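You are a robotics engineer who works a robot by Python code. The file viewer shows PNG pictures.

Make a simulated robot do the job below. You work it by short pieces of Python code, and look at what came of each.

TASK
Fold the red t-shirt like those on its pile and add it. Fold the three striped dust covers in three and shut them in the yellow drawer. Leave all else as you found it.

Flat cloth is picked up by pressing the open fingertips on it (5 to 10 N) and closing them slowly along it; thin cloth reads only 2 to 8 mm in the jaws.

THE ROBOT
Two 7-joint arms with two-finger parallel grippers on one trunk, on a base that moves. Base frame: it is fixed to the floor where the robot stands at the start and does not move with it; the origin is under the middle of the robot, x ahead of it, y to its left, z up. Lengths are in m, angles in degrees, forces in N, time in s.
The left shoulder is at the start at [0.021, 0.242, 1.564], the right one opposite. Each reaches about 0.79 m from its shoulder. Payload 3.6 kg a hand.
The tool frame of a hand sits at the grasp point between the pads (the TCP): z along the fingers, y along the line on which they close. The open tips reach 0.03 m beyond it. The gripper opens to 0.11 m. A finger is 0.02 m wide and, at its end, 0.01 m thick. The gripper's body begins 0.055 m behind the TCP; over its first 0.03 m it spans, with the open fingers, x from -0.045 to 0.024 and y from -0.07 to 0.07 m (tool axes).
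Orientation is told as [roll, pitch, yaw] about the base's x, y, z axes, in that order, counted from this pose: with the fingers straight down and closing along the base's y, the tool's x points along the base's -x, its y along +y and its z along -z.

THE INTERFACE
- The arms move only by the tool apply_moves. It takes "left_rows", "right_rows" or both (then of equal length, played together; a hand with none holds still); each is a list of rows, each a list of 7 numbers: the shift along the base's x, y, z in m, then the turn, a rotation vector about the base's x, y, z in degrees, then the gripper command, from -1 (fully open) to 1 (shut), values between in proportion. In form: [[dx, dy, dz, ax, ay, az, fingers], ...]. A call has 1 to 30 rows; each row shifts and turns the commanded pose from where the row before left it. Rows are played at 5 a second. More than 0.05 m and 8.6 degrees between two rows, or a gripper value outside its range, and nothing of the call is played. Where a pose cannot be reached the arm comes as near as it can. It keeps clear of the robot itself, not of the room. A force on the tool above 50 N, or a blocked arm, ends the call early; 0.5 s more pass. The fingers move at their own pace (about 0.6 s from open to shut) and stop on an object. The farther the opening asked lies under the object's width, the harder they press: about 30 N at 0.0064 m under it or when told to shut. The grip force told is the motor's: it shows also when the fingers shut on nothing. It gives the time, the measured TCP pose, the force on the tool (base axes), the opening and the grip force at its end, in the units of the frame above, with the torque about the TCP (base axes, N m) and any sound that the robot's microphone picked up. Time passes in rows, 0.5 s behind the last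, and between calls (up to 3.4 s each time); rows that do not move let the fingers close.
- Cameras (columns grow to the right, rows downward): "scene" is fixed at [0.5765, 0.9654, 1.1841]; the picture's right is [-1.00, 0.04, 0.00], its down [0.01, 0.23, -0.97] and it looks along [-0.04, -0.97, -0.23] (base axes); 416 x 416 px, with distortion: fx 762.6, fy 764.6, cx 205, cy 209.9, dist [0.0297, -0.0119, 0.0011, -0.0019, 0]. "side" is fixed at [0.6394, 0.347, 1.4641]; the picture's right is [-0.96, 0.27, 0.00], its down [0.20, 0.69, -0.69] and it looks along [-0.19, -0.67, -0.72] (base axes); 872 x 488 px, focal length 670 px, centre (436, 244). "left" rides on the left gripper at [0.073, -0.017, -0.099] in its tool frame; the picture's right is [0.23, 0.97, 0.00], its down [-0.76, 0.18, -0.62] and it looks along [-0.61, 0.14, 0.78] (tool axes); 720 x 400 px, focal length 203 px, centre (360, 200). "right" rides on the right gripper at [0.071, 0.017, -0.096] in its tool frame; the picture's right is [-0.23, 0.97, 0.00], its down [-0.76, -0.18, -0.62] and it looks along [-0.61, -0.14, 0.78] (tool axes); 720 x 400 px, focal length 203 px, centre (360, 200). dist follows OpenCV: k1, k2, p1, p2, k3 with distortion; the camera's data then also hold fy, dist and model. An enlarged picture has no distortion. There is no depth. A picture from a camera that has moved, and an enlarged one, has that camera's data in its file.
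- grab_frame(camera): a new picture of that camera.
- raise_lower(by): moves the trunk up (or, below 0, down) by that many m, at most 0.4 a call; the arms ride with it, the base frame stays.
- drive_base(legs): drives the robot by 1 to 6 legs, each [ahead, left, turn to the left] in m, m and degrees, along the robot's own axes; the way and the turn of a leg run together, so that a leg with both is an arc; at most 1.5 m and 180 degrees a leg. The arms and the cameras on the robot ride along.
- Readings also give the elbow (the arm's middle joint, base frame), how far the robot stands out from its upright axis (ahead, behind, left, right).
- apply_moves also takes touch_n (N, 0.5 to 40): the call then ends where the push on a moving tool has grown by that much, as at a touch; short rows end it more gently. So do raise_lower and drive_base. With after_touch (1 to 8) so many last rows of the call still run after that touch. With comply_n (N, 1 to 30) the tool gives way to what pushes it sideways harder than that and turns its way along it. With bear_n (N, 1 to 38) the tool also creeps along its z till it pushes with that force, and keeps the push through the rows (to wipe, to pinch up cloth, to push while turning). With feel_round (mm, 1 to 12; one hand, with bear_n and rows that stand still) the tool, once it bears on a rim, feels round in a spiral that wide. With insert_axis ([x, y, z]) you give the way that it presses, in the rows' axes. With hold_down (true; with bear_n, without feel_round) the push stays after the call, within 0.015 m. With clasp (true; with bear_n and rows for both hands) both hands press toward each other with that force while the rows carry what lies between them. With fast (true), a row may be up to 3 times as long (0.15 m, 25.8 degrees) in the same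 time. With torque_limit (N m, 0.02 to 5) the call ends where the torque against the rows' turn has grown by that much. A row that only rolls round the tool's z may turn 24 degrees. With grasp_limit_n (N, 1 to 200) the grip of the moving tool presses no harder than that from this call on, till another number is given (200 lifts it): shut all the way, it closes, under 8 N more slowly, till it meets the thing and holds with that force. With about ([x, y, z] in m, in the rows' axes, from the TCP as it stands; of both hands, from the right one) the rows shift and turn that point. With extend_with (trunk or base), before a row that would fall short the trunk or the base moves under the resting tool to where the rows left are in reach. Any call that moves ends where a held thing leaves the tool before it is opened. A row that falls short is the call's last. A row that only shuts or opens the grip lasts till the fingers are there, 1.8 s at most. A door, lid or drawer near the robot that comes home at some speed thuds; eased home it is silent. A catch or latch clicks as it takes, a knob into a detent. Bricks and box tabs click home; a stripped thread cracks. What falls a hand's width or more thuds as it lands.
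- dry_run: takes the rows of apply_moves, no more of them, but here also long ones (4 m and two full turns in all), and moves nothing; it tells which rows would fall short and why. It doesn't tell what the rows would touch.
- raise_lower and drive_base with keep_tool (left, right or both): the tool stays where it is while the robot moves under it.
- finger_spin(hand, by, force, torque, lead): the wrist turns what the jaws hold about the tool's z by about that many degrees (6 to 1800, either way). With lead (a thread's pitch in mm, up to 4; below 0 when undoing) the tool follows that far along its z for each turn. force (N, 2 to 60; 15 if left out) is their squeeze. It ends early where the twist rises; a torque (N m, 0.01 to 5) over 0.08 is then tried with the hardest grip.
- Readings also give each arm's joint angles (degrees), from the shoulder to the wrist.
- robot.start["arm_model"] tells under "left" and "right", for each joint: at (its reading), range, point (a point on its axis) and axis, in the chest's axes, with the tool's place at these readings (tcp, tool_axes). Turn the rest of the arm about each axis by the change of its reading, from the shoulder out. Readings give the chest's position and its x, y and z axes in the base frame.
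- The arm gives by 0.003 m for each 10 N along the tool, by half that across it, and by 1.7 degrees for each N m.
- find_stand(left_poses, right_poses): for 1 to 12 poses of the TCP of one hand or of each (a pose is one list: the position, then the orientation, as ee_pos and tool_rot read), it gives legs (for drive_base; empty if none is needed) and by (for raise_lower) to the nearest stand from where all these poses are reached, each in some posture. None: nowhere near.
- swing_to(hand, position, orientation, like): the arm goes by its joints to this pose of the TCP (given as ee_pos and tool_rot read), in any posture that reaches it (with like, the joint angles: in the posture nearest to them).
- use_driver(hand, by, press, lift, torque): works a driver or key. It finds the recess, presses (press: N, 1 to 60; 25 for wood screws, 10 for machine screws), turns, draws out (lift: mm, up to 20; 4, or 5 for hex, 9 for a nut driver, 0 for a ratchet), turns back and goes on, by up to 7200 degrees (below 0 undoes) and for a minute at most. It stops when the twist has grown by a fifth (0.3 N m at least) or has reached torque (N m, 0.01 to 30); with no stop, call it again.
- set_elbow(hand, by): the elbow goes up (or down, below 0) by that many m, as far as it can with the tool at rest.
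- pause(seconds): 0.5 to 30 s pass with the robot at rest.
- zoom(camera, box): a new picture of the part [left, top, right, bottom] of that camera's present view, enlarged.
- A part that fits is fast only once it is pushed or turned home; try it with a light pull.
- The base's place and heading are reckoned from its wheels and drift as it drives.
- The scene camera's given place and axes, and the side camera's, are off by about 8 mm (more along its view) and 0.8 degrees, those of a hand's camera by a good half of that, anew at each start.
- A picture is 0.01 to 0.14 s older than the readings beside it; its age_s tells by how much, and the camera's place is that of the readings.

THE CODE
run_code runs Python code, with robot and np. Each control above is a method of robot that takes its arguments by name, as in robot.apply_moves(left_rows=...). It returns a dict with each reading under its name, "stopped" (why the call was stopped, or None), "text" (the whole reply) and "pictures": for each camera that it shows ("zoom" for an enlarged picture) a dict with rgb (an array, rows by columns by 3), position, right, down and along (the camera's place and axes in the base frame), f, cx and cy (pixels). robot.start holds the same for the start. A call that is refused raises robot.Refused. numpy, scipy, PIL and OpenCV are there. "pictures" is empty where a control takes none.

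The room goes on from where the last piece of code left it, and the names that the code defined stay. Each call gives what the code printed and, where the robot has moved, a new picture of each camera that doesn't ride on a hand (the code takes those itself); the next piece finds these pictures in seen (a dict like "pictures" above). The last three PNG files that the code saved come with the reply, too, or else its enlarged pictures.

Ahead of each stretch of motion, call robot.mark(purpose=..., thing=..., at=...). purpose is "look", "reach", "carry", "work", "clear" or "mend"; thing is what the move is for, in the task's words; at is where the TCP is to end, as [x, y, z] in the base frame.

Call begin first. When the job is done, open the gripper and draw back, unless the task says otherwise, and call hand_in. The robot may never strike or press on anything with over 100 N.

Request:
begin()

```text
The code runs in /workdir/runs/start0.
time: 0.0
left_ee_pos: [0.3932, 0.1113, 1.0405]
left_tool_rot: [-0.3, 0.3, -0.1]
left_force: [0.0, 0.0, 0.0]
left_ft_torque: [0.0, 0.0, 0.0]
left_finger_gap: 0.11
left_finger_force: 0.1
left_joint angles: [13.3, -7.4, -14.8, 73.3, 30.8, -106.8, 50.1]
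left_elbow: [0.1191, 0.1938, 1.27]
right_ee_pos: [0.3865, -0.2793, 0.9972]
right_tool_rot: [-0.1, -0.2, -0.4]
right_force: [0.0, 0.0, 0.0]
right_ft_torque: [0.0, 0.0, 0.0]
right_finger_gap: 0.11
right_finger_force: 0.1
right_joint angles: [46.4, 37.4, -93.9, 69.9, 78.5, -59.5, 60.1]
right_elbow: [0.211, -0.4081, 1.379]
trunk travel left (down, up): [-0.677, 0.086]
robot x, y, heading: [-0.0018, 0.0019, -0.0]
stands out: [0.46, 0.28, 0.3, 0.48]
chest position: [0.0012, 0.0001, 1.5637]
chest axes: [[1.0, 0.0, -0.0022], [0.0, 1.0, 0.0001], [0.0022, -0.0001, 1.0]]
at 0 s; pictures: scene, side
```

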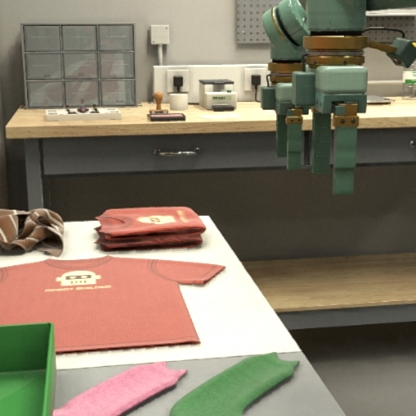

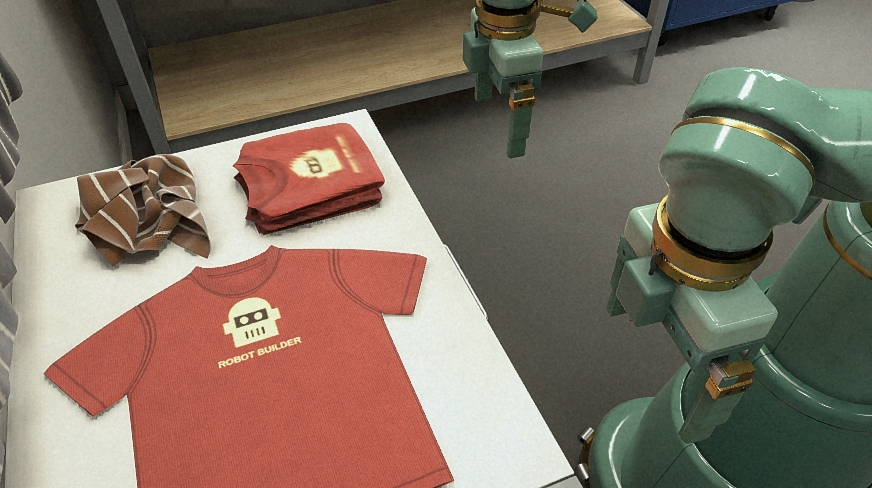

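```python
import numpy as np, json
from PIL import Image
print(robot.start.keys())
for k,v in robot.start.items():
    if k not in ('pictures','text'): print(k, v)
for k,p in robot.start['pictures'].items():
    print(k,{a:b for a,b in p.items() if a!='rgb'})
def save(p,name,s=1):
    im=Image.fromarray(p['rgb'] if isinstance(p,dict) else p)
    if s!=1: im=im.resize((int(im.width*s),int(im.height*s)),Image.LANCZOS)
    im.save(name)
L=robot.grab_frame(camera='left'); R=robot.grab_frame(camera='right')
print(L.keys(), L['pictures'].keys())
for r in (L,R):
    for k,p in r['pictures'].items():
        print(k,{a:b for a,b in p.items() if a!='rgb'})
save(L['pictures']['left'],'l.png',2); save(R['pictures']['right'],'r.png',2)
```

```text
dict_keys(['stopped', 'text', 'time', 'left_ee_pos', 'left_tool_rot', 'left_force', 'left_ft_torque', 'left_finger_gap', 'left_finger_force', 'left_joint angles', 'left_elbow', 'right_ee_pos', 'right_tool_rot', 'right_force', 'right_ft_torque', 'right_finger_gap', 'right_finger_force', 'right_joint angles', 'right_elbow', 'trunk travel left (down, up)', 'robot x, y, heading', 'stands out', 'chest position', 'chest axes', 'pictures', 'arm_model'])
stopped None
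time 0.0
left_ee_pos [0.3932, 0.1113, 1.0405]
left_tool_rot [-0.3, 0.3, -0.1]
left_force [0.0, 0.0, 0.0]
left_ft_torque [0.0, 0.0, 0.0]
left_finger_gap 0.11
left_finger_force 0.1
left_joint angles [13.3, -7.4, -14.8, 73.3, 30.8, -106.8, 50.1]
left_elbow [0.1191, 0.1938, 1.27]
right_ee_pos [0.3865, -0.2793, 0.9972]
right_tool_rot [-0.1, -0.2, -0.4]
right_force [0.0, 0.0, 0.0]
right_ft_torque [0.0, 0.0, 0.0]
right_finger_gap 0.11
right_finger_force 0.1
right_joint angles [46.4, 37.4, -93.9, 69.9, 78.5, -59.5, 60.1]
right_elbow [0.211, -0.4081, 1.379]
trunk travel left (down, up) [-0.677, 0.086]
robot x, y, heading [-0.0018, 0.0019, -0.0]
stands out [0.46, 0.28, 0.3, 0.48]
chest position [0.0012, 0.0001, 1.5637]
chest axes [[1.0, 0.0, -0.0022], [0.0, 1.0, 0.0001], [0.0022, -0.0001, 1.0]]
arm_model {'left': {'at': [13.34, -7.36, -14.83, 73.26, 30.77, -106.83, 50.11], 'range': [[-66.0, 170.0], [-23.0, 147.0], [-147.0, 147.0], [2.0, 144.0], [-164.0, 164.0], [-164.0, 164.0], [-172.0, 172.0]], 'point': [[0.0195, 0.1739, 0.0002], [0.0195, 0.2419, 0.0002], [0.0409, 0.2299, -0.0901], [0.1182, 0.1945, -0.2934], [0.2051, 0.1673, -0.3256], [0.393, 0.1124, -0.3321], [0.3929, 0.1121, -0.3871]], 'axis': [[0.0, -1.0, 0.0001], [0.973, 0.0, 0.231], [-0.2291, 0.1281, 0.9649], [-0.2776, -0.9587, 0.0614], [-0.9594, 0.28, 0.0335], [-0.6646, -0.5513, 0.5044], [0.002, 0.0053, 1.0]], 'slides': [False, False, False, False, False, False, False], 'tcp': [0.3926, 0.1114, -0.5221], 'tool_axes': [[-1.0, 0.0021, 0.002], [0.0021, 1.0, -0.0053], [-0.002, -0.0053, -1.0]]}, 'right': {'at': [46.37, 37.45, -93.94, 69.89, 78.53, -59.52, 60.06], 'range': [[-66.0, 170.0], [-23.0, 147.0], [-147.0, 147.0], [2.0, 144.0], [-164.0, 164.0], [-164.0, 164.0], [-172.0, 172.0]], 'point': [[0.0195, -0.1735, 0.0003], [0.0195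, -0.2415, 0.0003], [0.0733, -0.2984, -0.051], [0.2102, -0.4082, -0.1842], [0.2742, -0.3835, -0.2524], [0.3849, -0.2788, -0.3754], [0.3853, -0.2789, -0.4304]], 'axis': [[0.0, -1.0, 0.0001], [-0.6897, -0.0001, -0.7241], [0.5748, -0.6081, -0.5475], [0.7184, 0.0547, 0.6935], [0.5655, 0.5346, -0.628], [0.7503, -0.4389, -0.4944], [0.0065, -0.0022, -1.0]], 'slides': [False, False, False, False, False, False, False], 'tcp': [0.3862, -0.2792, -0.5654], 'tool_axes': [[-1.0, 0.0075, -0.0065], [0.0075, 1.0, -0.0021], [0.0065, -0.0022, -1.0]]}}
scene {'position': array([0.5765, 0.9654, 1.1841]), 'right': array([-0.9992,  0.0395,  0.    ]), 'down': array([ 0.0091,  0.2308, -0.973 ]), 'along': array([-0.0385, -0.9722, -0.231 ]), 'f': 762.6, 'cx': 205.0, 'cy': 209.9, 'fy': 764.6, 'dist': array([ 0.0297, -0.0119,  0.0011, -0.0019,  0.    ]), 'model': 'radial', 'age_s': 0.057}
right {'position': array([ 0.3154, -0.2631,  1.0922]), 'right': array([ 0.2346,  0.9721, -0.0013]), 'down': array([ 0.7586, -0.1822,  0.6257]), 'along': array([ 0.6079, -0.1478, -0.7801]), 'f': 202.7, 'cx': 360.0, 'cy': 200.0, 'age_s': 0.054}
left {'position': array([0.32  , 0.0954, 1.1397]), 'right': array([-0.2252,  0.9743, -0.0037]), 'down': array([0.7655, 0.1793, 0.618 ]), 'along': array([ 0.6027,  0.1363, -0.7862]), 'f': 202.7, 'cx': 360.0, 'cy': 200.0, 'age_s': 0.023}
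side {'position': array([0.6394, 0.347 , 1.4641]), 'right': array([-0.962 ,  0.2731,  0.    ]), 'down': array([ 0.1973,  0.695 , -0.6914]), 'along': array([-0.1888, -0.6651, -0.7224]), 'f': 670.4, 'cx': 436.0, 'cy': 244.0, 'age_s': 0.026}
dict_keys(['stopped', 'text', 'taken', 'pictures']) dict_keys(['left'])
left {'position': array([0.32  , 0.0954, 1.1397]), 'right': array([-0.2252,  0.9743, -0.0037]), 'down': array([0.7655, 0.1793, 0.618 ]), 'along': array([ 0.6027,  0.1363, -0.7862]), 'f': 202.7, 'cx': 360.0, 'cy': 200.0, 'age_s': 0.023}
right {'position': array([ 0.3154, -0.2631,  1.0922]), 'right': array([ 0.2346,  0.9721, -0.0013]), 'down': array([ 0.7586, -0.1822,  0.6257]), 'along': array([ 0.6079, -0.1478, -0.7801]), 'f': 202.7, 'cx': 360.0, 'cy': 200.0, 'age_s': 0.054}
at 0 s; pictures: l.png, r.png
```

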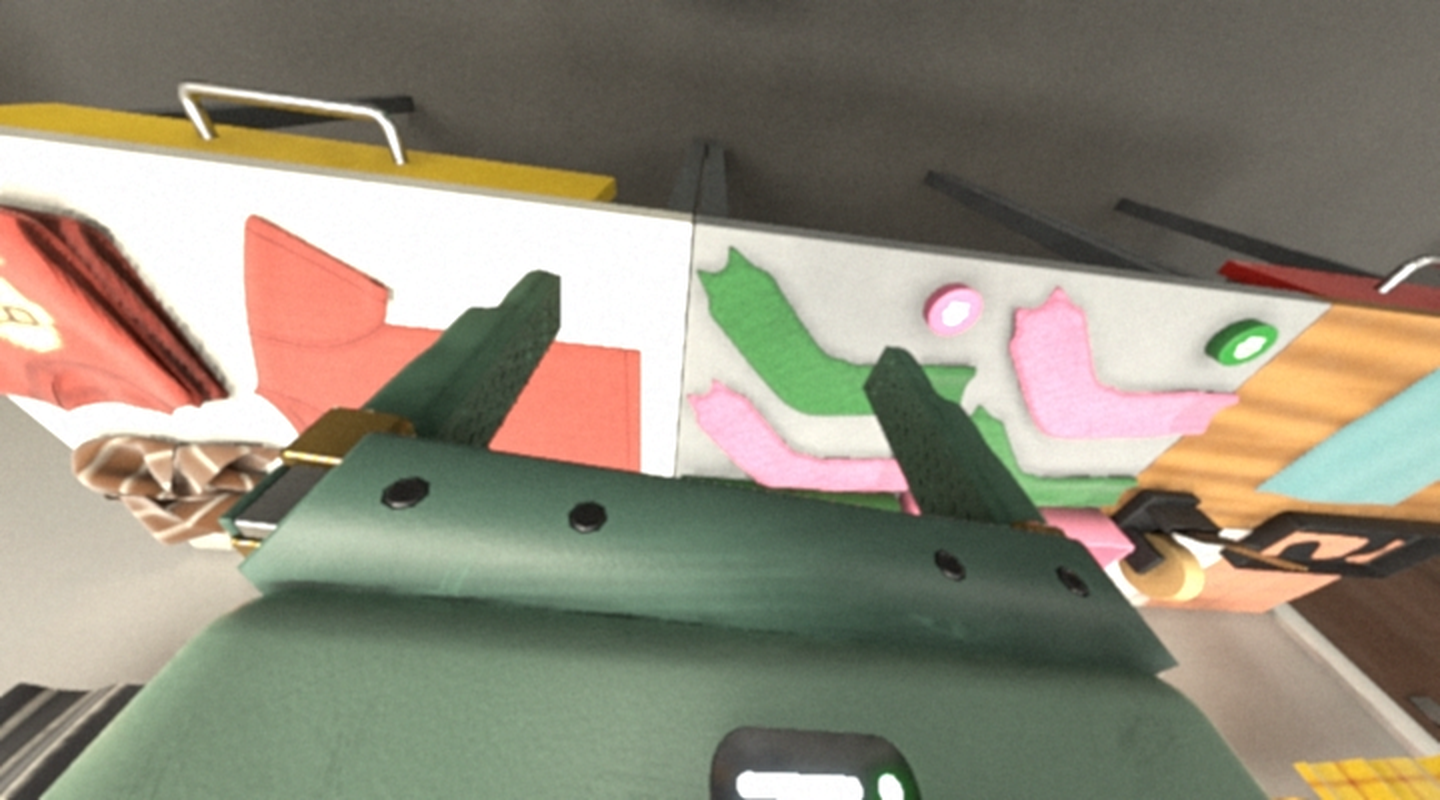

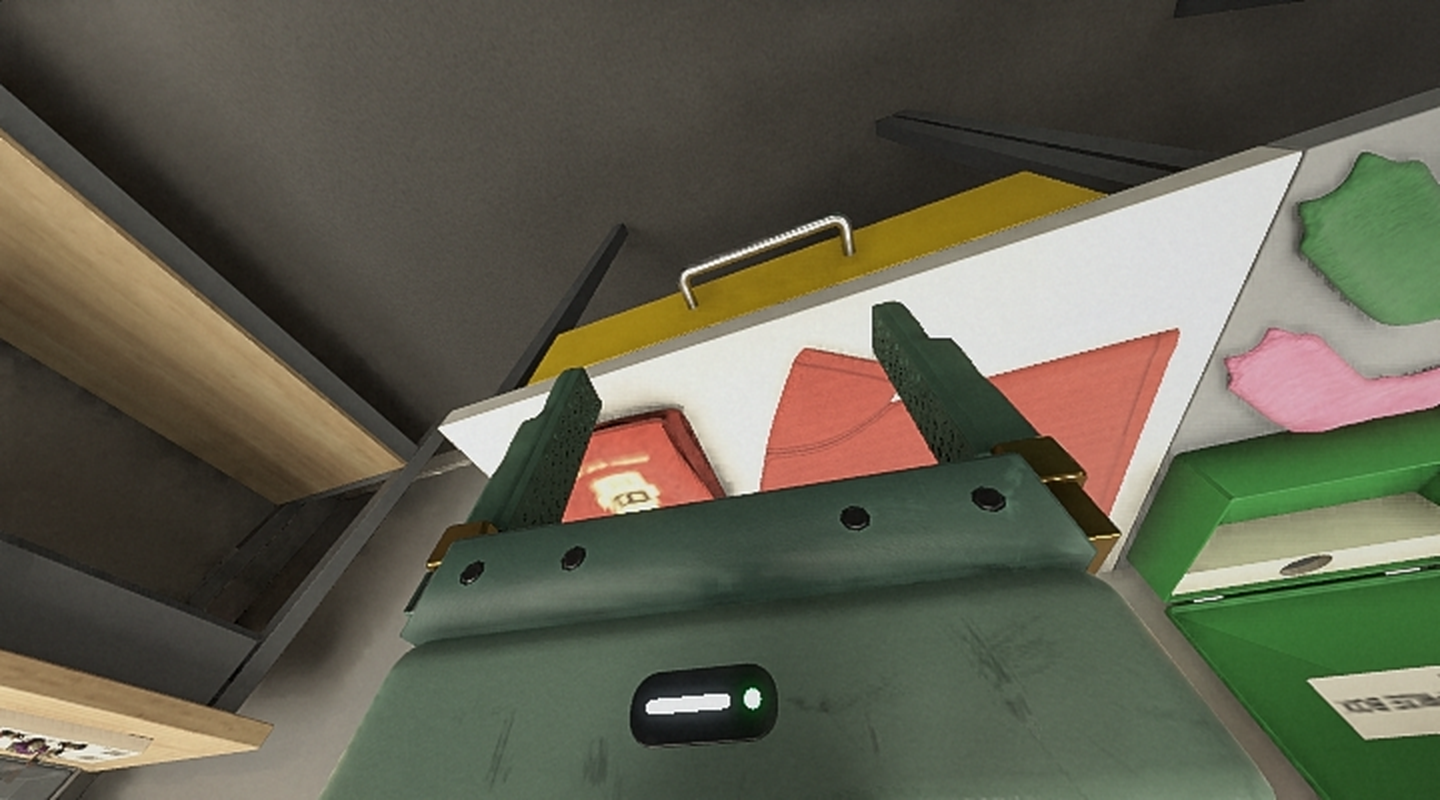

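```python
def zm(cam,box,name,s=1):
    r=robot.zoom(camera=cam,box=box); p=r['pictures']['zoom']; save(p,name,s); return p
z1=zm('side',[215,105,405,250],'z1.png'); print(z1['rgb'].shape,{a:b for a,b in z1.items() if a!='rgb'})
z2=zm('side',[55,135,235,280],'z2.png')
z3=zm('scene',[0,170,230,290],'z3.png')
```

```text
(488, 872, 3) {'position': array([0.6394, 0.347 , 1.4641]), 'right': array([-0.962 ,  0.2731,  0.    ]), 'down': array([ 0.1973,  0.695 , -0.6914]), 'along': array([-0.1888, -0.6651, -0.7224]), 'f': 2256.2, 'cx': 860.1, 'cy': 467.8, 'age_s': 0.026}
at 0 s; pictures: z1.png, z2.png, z3.png
```

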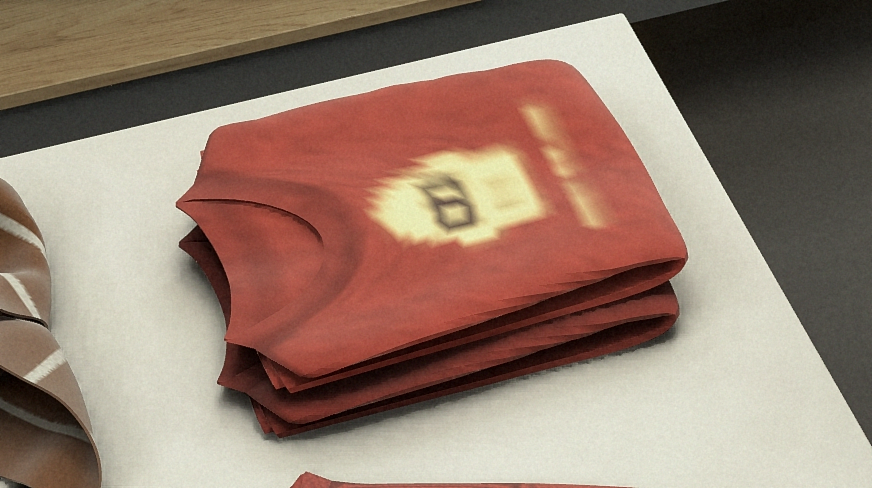

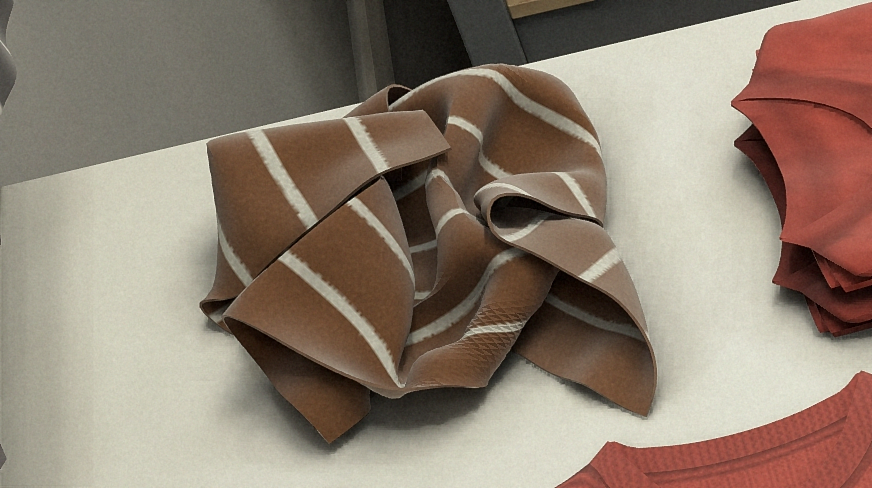

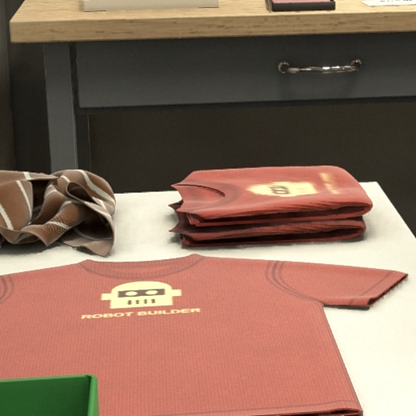

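```python
import cv2
def ray(p,u,v):
    fy=p.get('fy',p['f'])
    if 'dist' in p and p['dist'] is not None and np.any(p['dist']):
        K=np.array([[p['f'],0,p['cx']],[0,fy,p['cy']],[0,0,1]])
        x,y=cv2.undistortPoints(np.array([[[u,v]]],float),K,np.array(p['dist'],float))[0,0]
    else: x,y=(u-p['cx'])/p['f'],(v-p['cy'])/fy
    d=np.array(p['along'])+x*np.array(p['right'])+y*np.array(p['down'])
    return np.array(p['position'],float),d/np.linalg.norm(d)
def onz(p,u,v,z):
    o,d=ray(p,u,v); return o+d*(z-o[2])/d[2]
def tri(*obs):
    A=np.zeros((3,3));b=np.zeros(3);rs=[]
    for p,u,v in obs:
        o,d=ray(p,u,v);M=np.eye(3)-np.outer(d,d);A+=M;b+=M@o;rs.append((o,M))
    X=np.linalg.solve(A,b)
    return X,[round(float(np.linalg.norm(M@(X-o))),4) for o,M in rs]
def proj(p,X):
    X=np.asarray(X,float);D=X-np.array(p['position'])
    x=D@np.array(p['right']);y=D@np.array(p['down']);z=D@np.array(p['along'])
    x=x/z;y=y/z
    if 'dist' in p and p['dist'] is not None:
        k1,k2,p1,p2,k3=p['dist'];r2=x*x+y*y;f=1+k1*r2+k2*r2**2+k3*r2**3
        x,y=x*f+2*p1*x*y+p2*(r2+2*x*x),y*f+p1*(r2+2*y*y)+2*p2*x*y
    return np.stack([p['cx']+p['f']*x,p['cy']+p.get('fy',p['f'])*y],-1)
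S0=robot.start['pictures']['side'];C0=robot.start['pictures']['scene'];L0=L['pictures']['left'];R0=R['pictures']['right']
save(S0,'s.png',2);save(C0,'c.png',3)
print('table corner',tri((S0,367,109.5),(C0,208,215.5),(R0,220,213)))
print('hem corner',tri((S0,454,484),(C0,200,342.5),(R0,589.5,164.5),(L0,320,175.5)))
print('sleeve top',tri((S0,427,258),(C0,225,267),(R0,402,174),(L0,125.5,108)))
print('sleeve bot',tri((S0,414,315),(C0,202,285),(L0,195,145)))
print('table seam', tri((S0,575,474),(C0,301,352),(R0,651,75.5),(L0,347,110)))
```

```text
table corner (array([ 0.50284737, -0.58149462,  0.80881793]), [0.0087, 0.0075, 0.0019])
hem corner (array([0.54674031, 0.06285811, 0.79777413]), [0.007, 0.0004, 0.0119, 0.0055])
sleeve top (array([ 0.49059535, -0.23894025,  0.80562981]), [0.0049, 0.0069, 0.0093, 0.0088])
sleeve bot (array([ 0.530041  , -0.15778141,  0.79733208]), [0.0051, 0.0066, 0.002])
table seam (array([0.42180388, 0.08882197, 0.79364444]), [0.0061, 0.0006, 0.0166, 0.0119])
at 0 s; pictures: s.png, c.png
```

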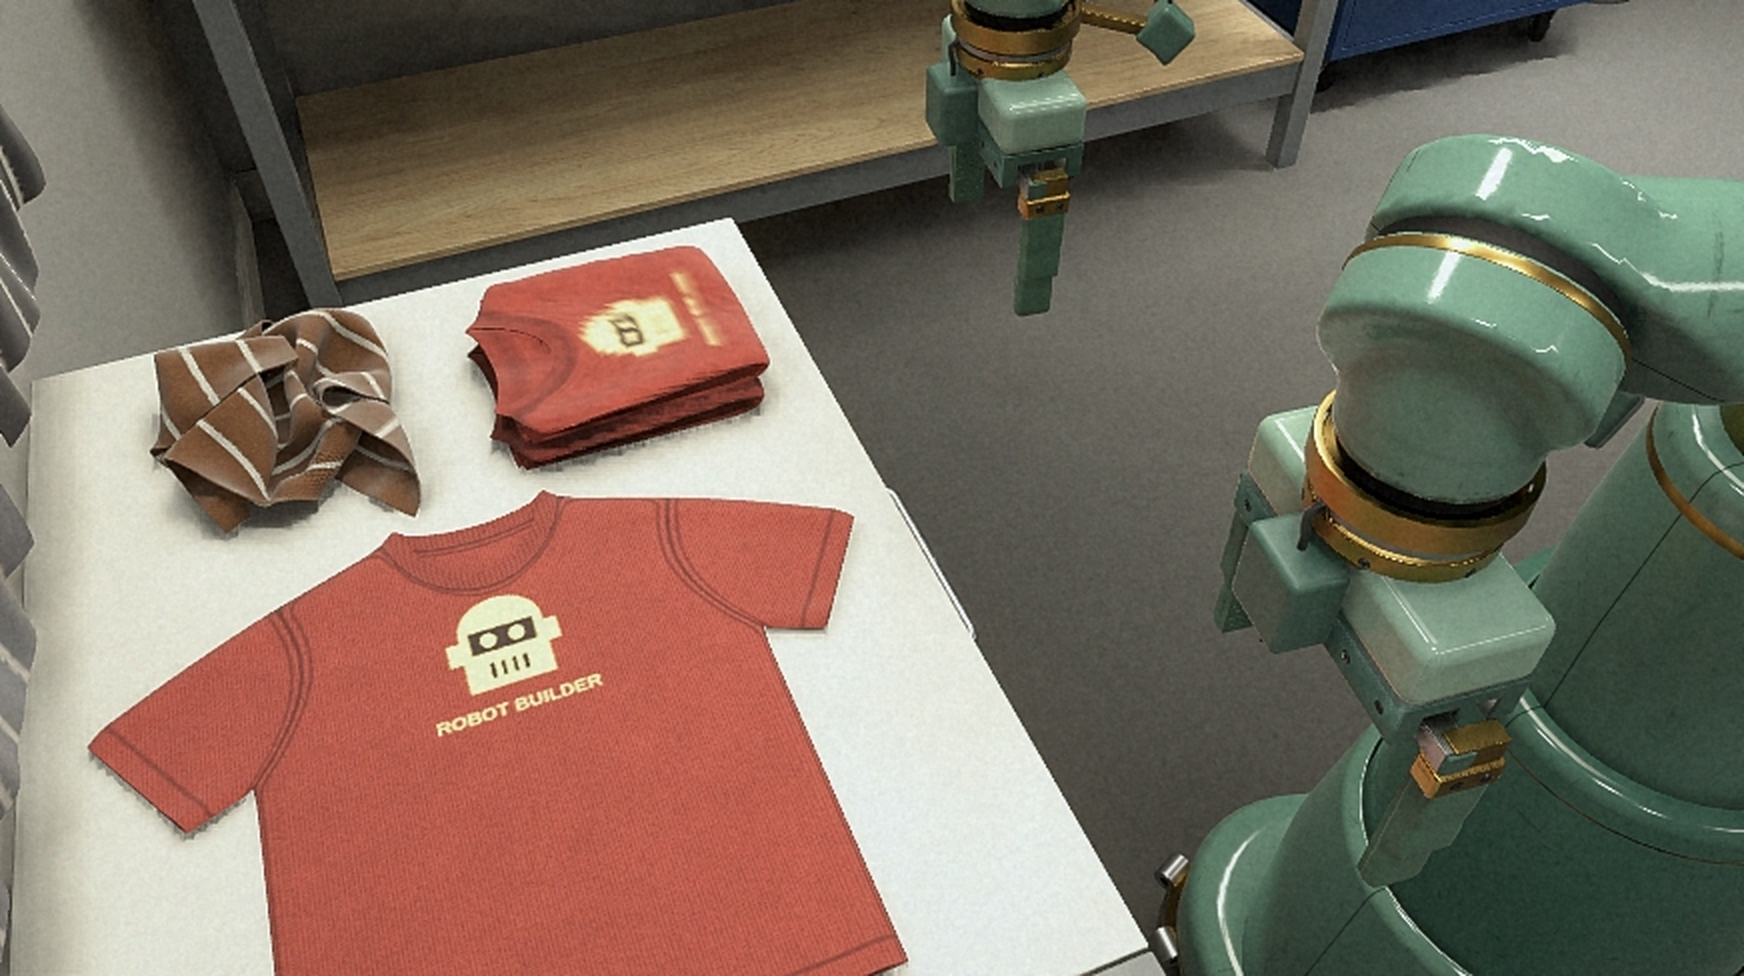

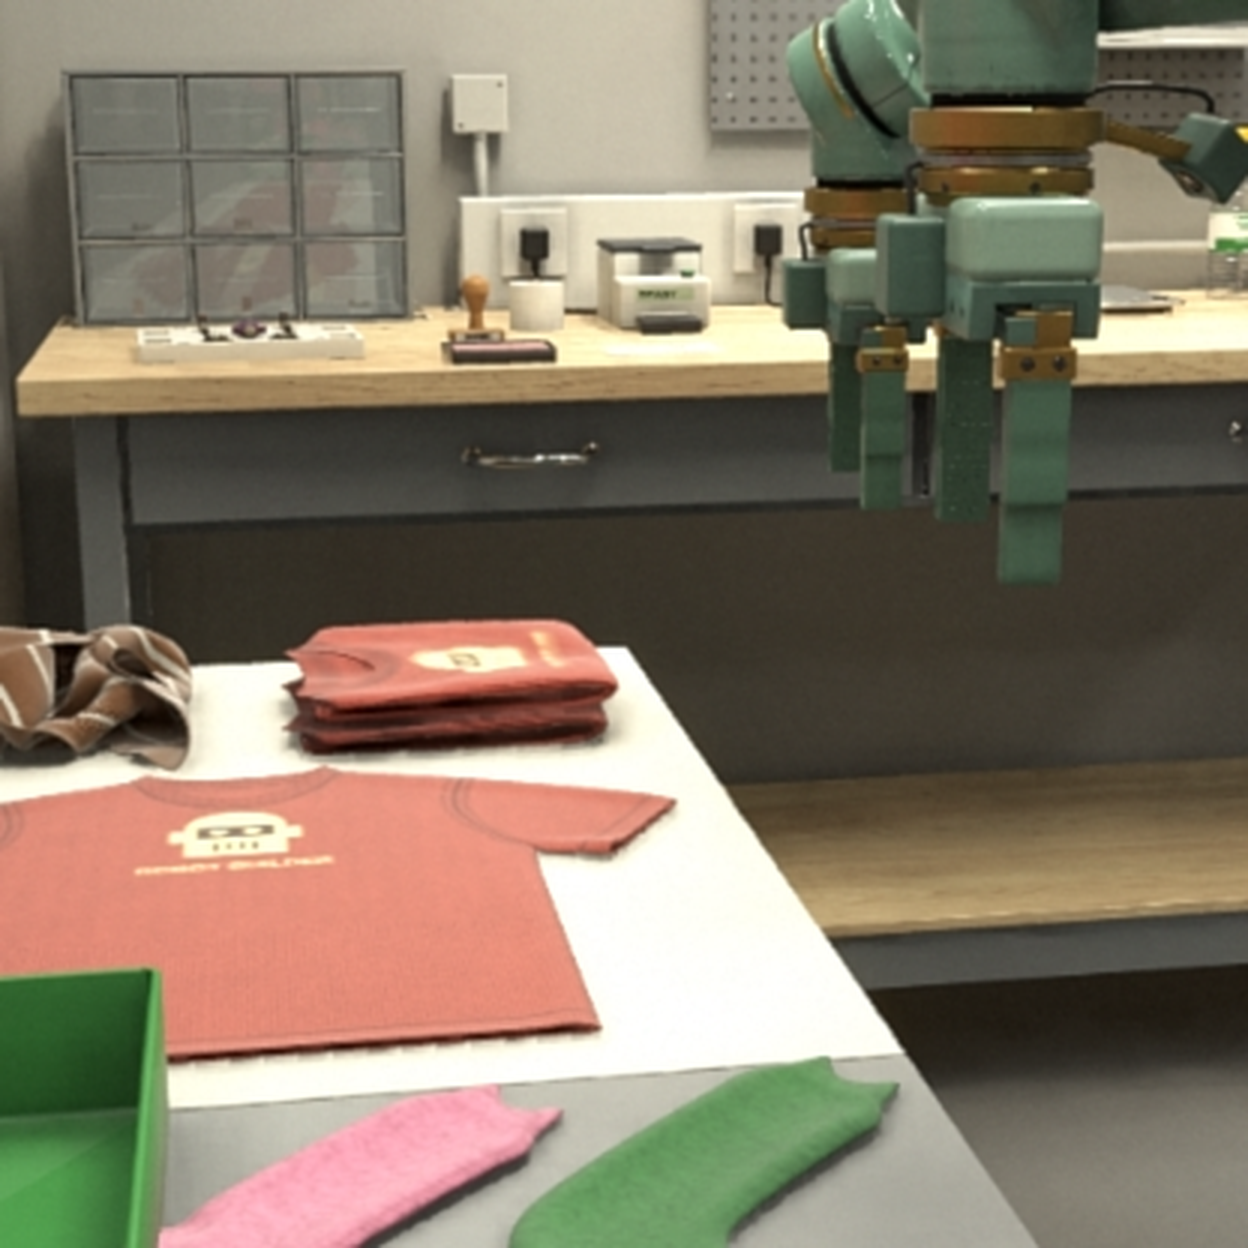

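```python
ZT=0.80
def top(p,z=None,xr=(0.35,1.15),yr=(-0.75,0.25),res=0.001,grid=0.1,name=None,mark=None):
    # picture: up = +x, left = +y
    z=ZT if z is None else z
    xs=np.arange(xr[1],xr[0],-res);ys=np.arange(yr[1],yr[0],-res)
    X=np.stack(np.meshgrid(xs,ys,indexing='ij'),-1);X=np.concatenate([X,np.full(X.shape[:2]+(1,),z)],-1)
    uv=proj(p,X).astype(np.float32)
    dep=(X-np.array(p['position']))@np.array(p['along'])
    uv[dep<0.01]=-10
    im=cv2.remap(np.ascontiguousarray(p['rgb']),uv[...,0],uv[...,1],cv2.INTER_CUBIC)
    if grid:
        ov=im.copy()
        for x in np.arange(np.ceil(xr[0]/grid)*grid,xr[1],grid):
            r=int(round((xr[1]-x)/res));cv2.line(ov,(0,r),(im.shape[1],r),(0,90,255),1);cv2.putText(im,'%.2f'%x,(2,r-2),0,0.45,(0,60,255),1);cv2.putText(ov,'%.2f'%x,(2,r-2),0,0.45,(0,60,255),1)
        for y in np.arange(np.ceil(yr[0]/grid)*grid,yr[1],grid):
            c=int(round((yr[1]-y)/res));cv2.line(ov,(c,0),(c,im.shape[0]),(0,90,255),1);cv2.putText(im,'%.2f'%y,(c+2,12),0,0.45,(0,60,255),1);cv2.putText(ov,'%.2f'%y,(c+2,12),0,0.45,(0,60,255),1)
        im=cv2.addWeighted(im,0.6,ov,0.4,0)
    if mark is not None:
        for m in mark:
            cv2.circle(im,(int(round((yr[1]-m[1])/res)),int(round((xr[1]-m[0])/res))),4,(0,255,0),1)
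    if name: Image.fromarray(im).save(name)
    return im
top(S0,name='t1.png');top(R0,name='t2.png');top(L0,name='t3.png',yr=(-0.75,0.75),xr=(0.3,1.3),res=0.0012)
```

```text
at 0 s; pictures: t1.png, t2.png, t3.png
```

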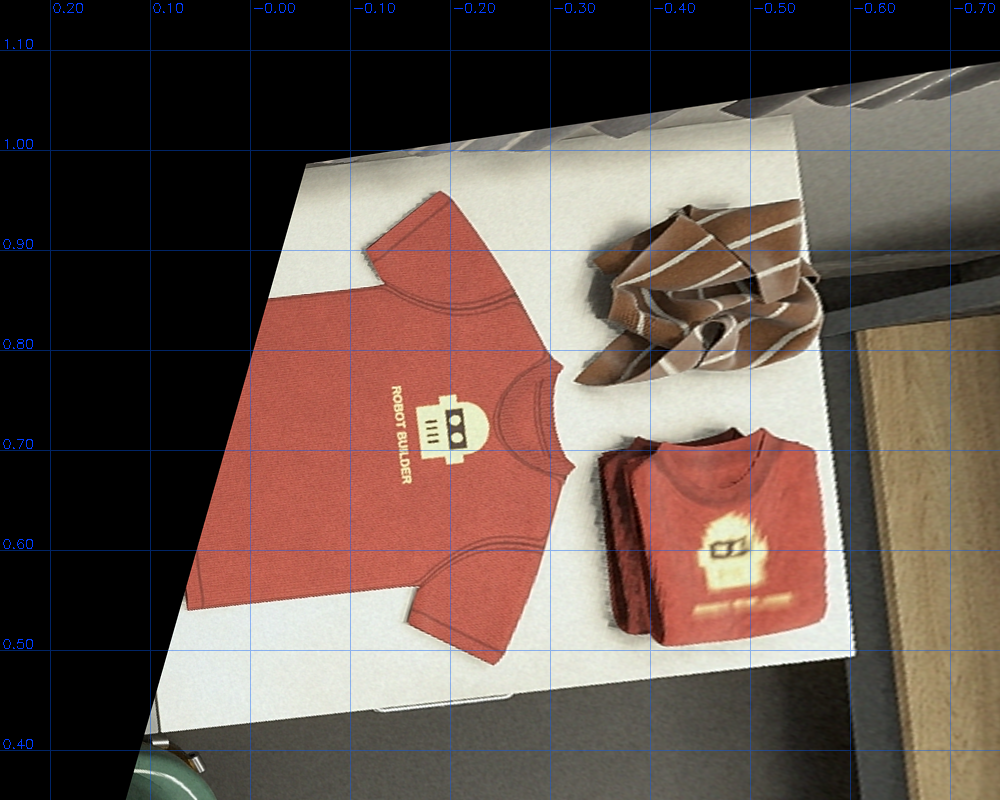

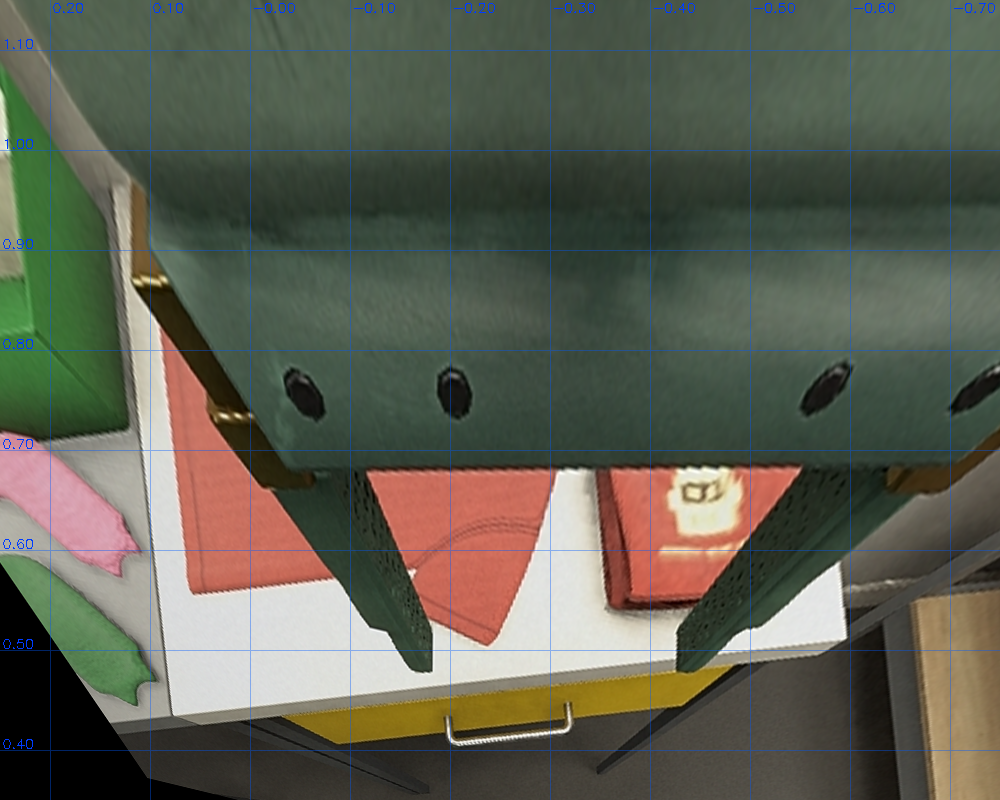

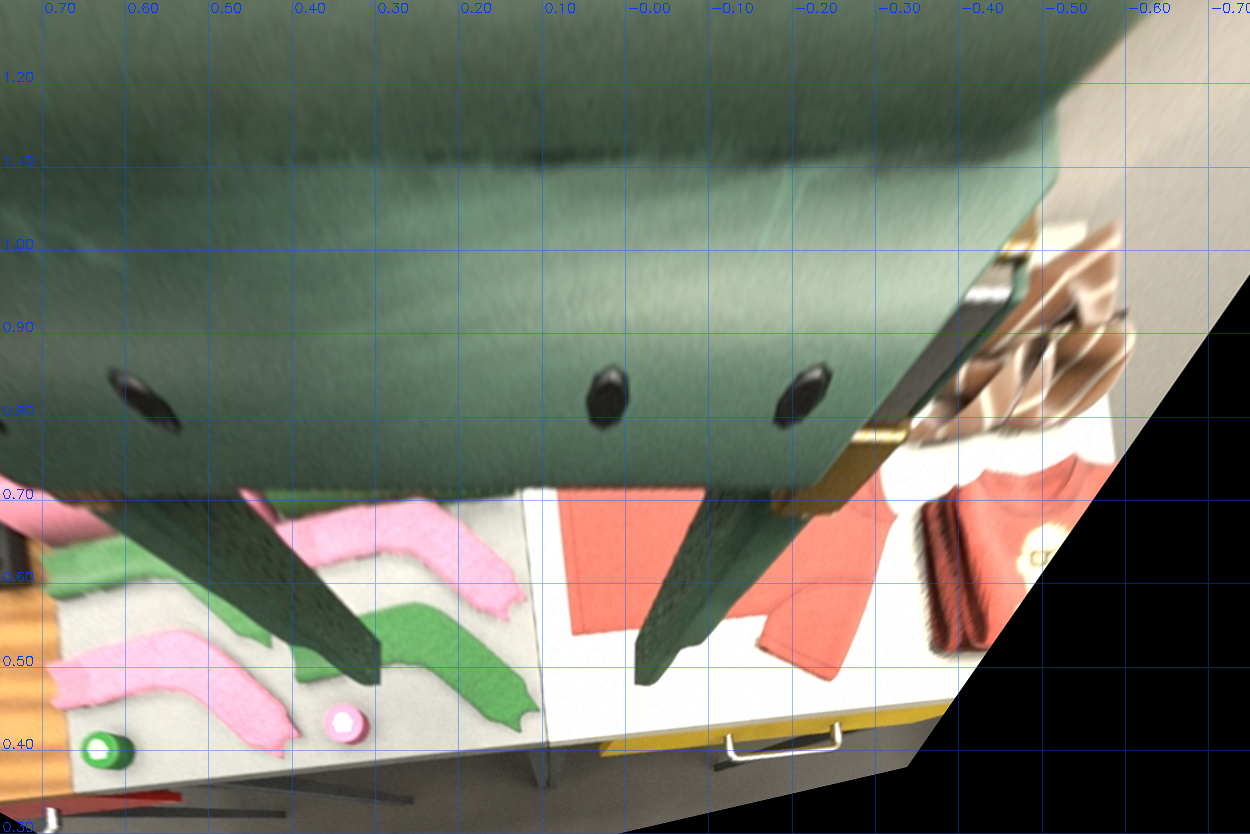

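```python
z1=zm('side',[70,148,220,272],'z1.png',1.6)
z2=zm('scene',[0,195,80,275],'z2.png',2)
z3=zm('left',[520,110,720,400],'z3.png',2)
```

```text
at 0 s; pictures: z1.png, z2.png, z3.png
```

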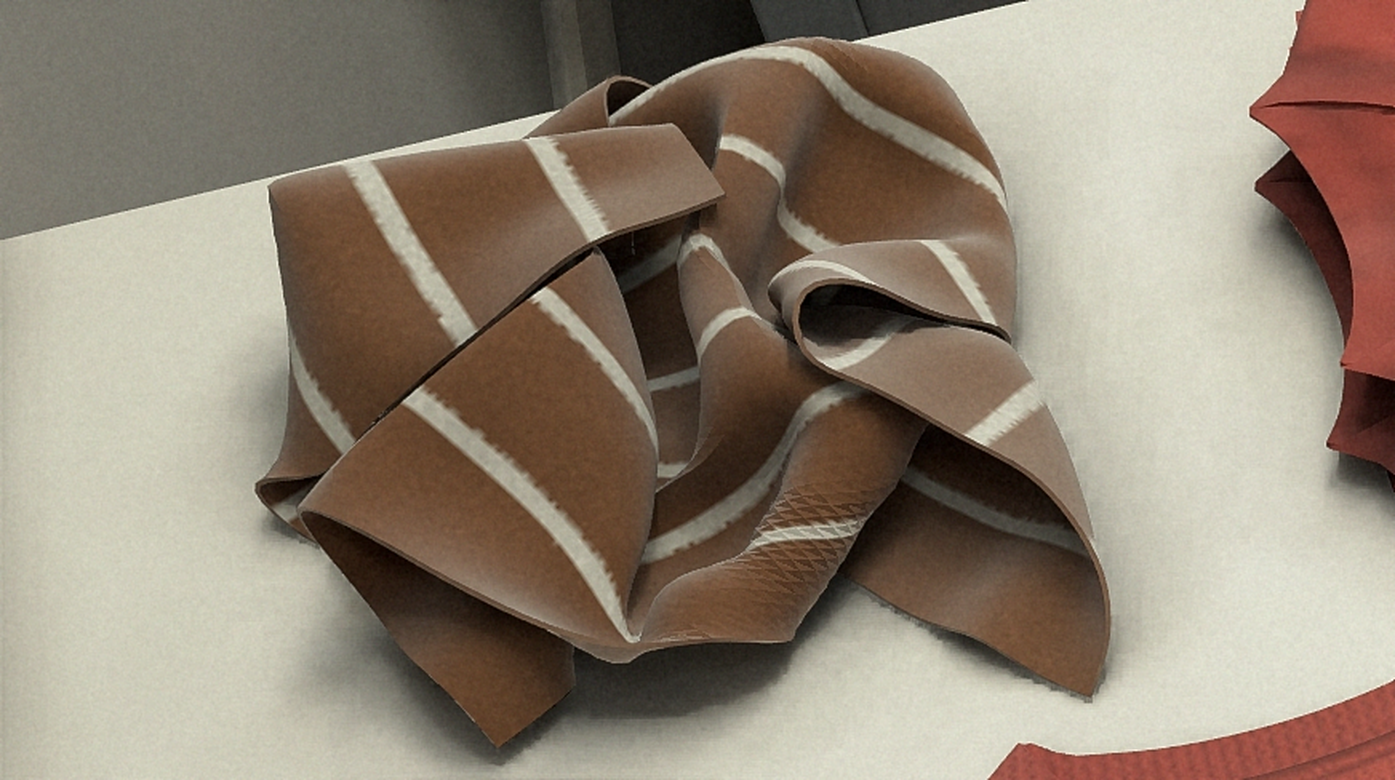

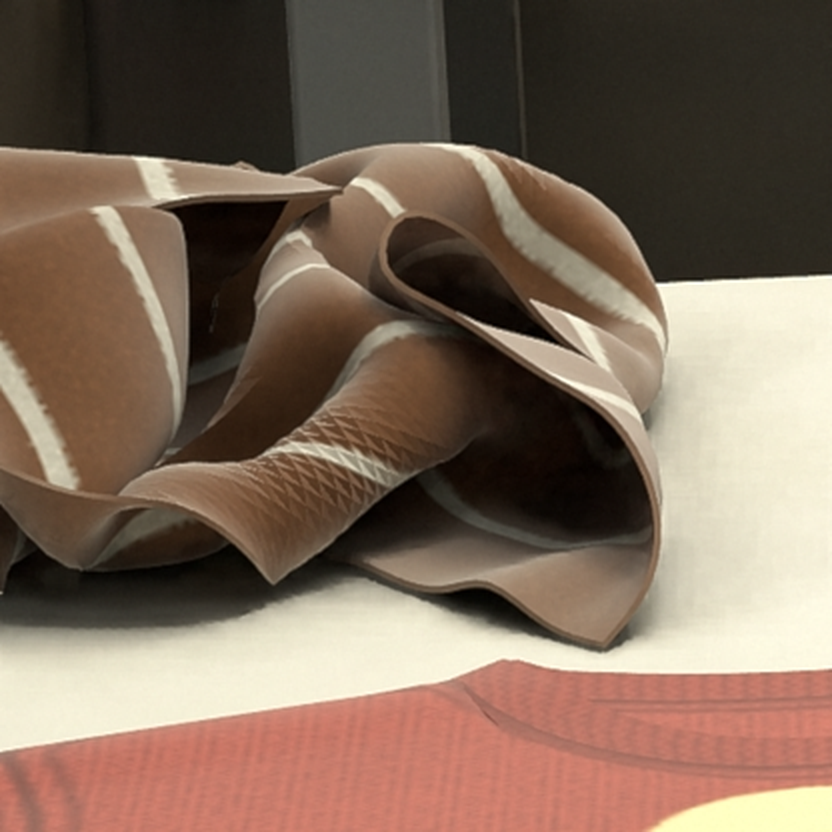

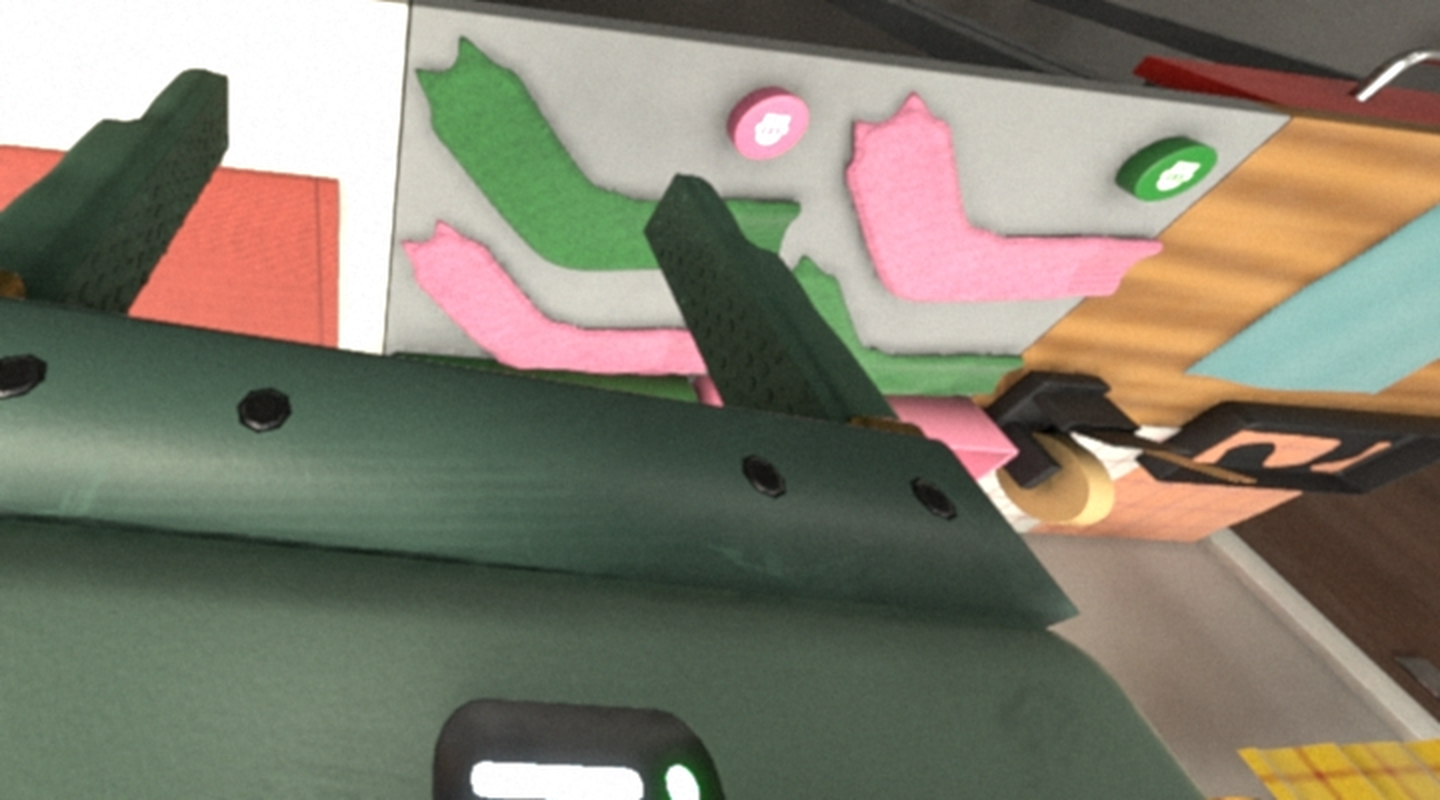

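```python
z1=zm('left',[20,190,160,290],'z1.png',1.6)
z2=zm('right',[540,30,720,400],'z2.png',2)
z3=zm('side',[215,105,405,250],'z3.png',1.8)
```

```text
at 0 s; pictures: z1.png, z2.png, z3.png
```

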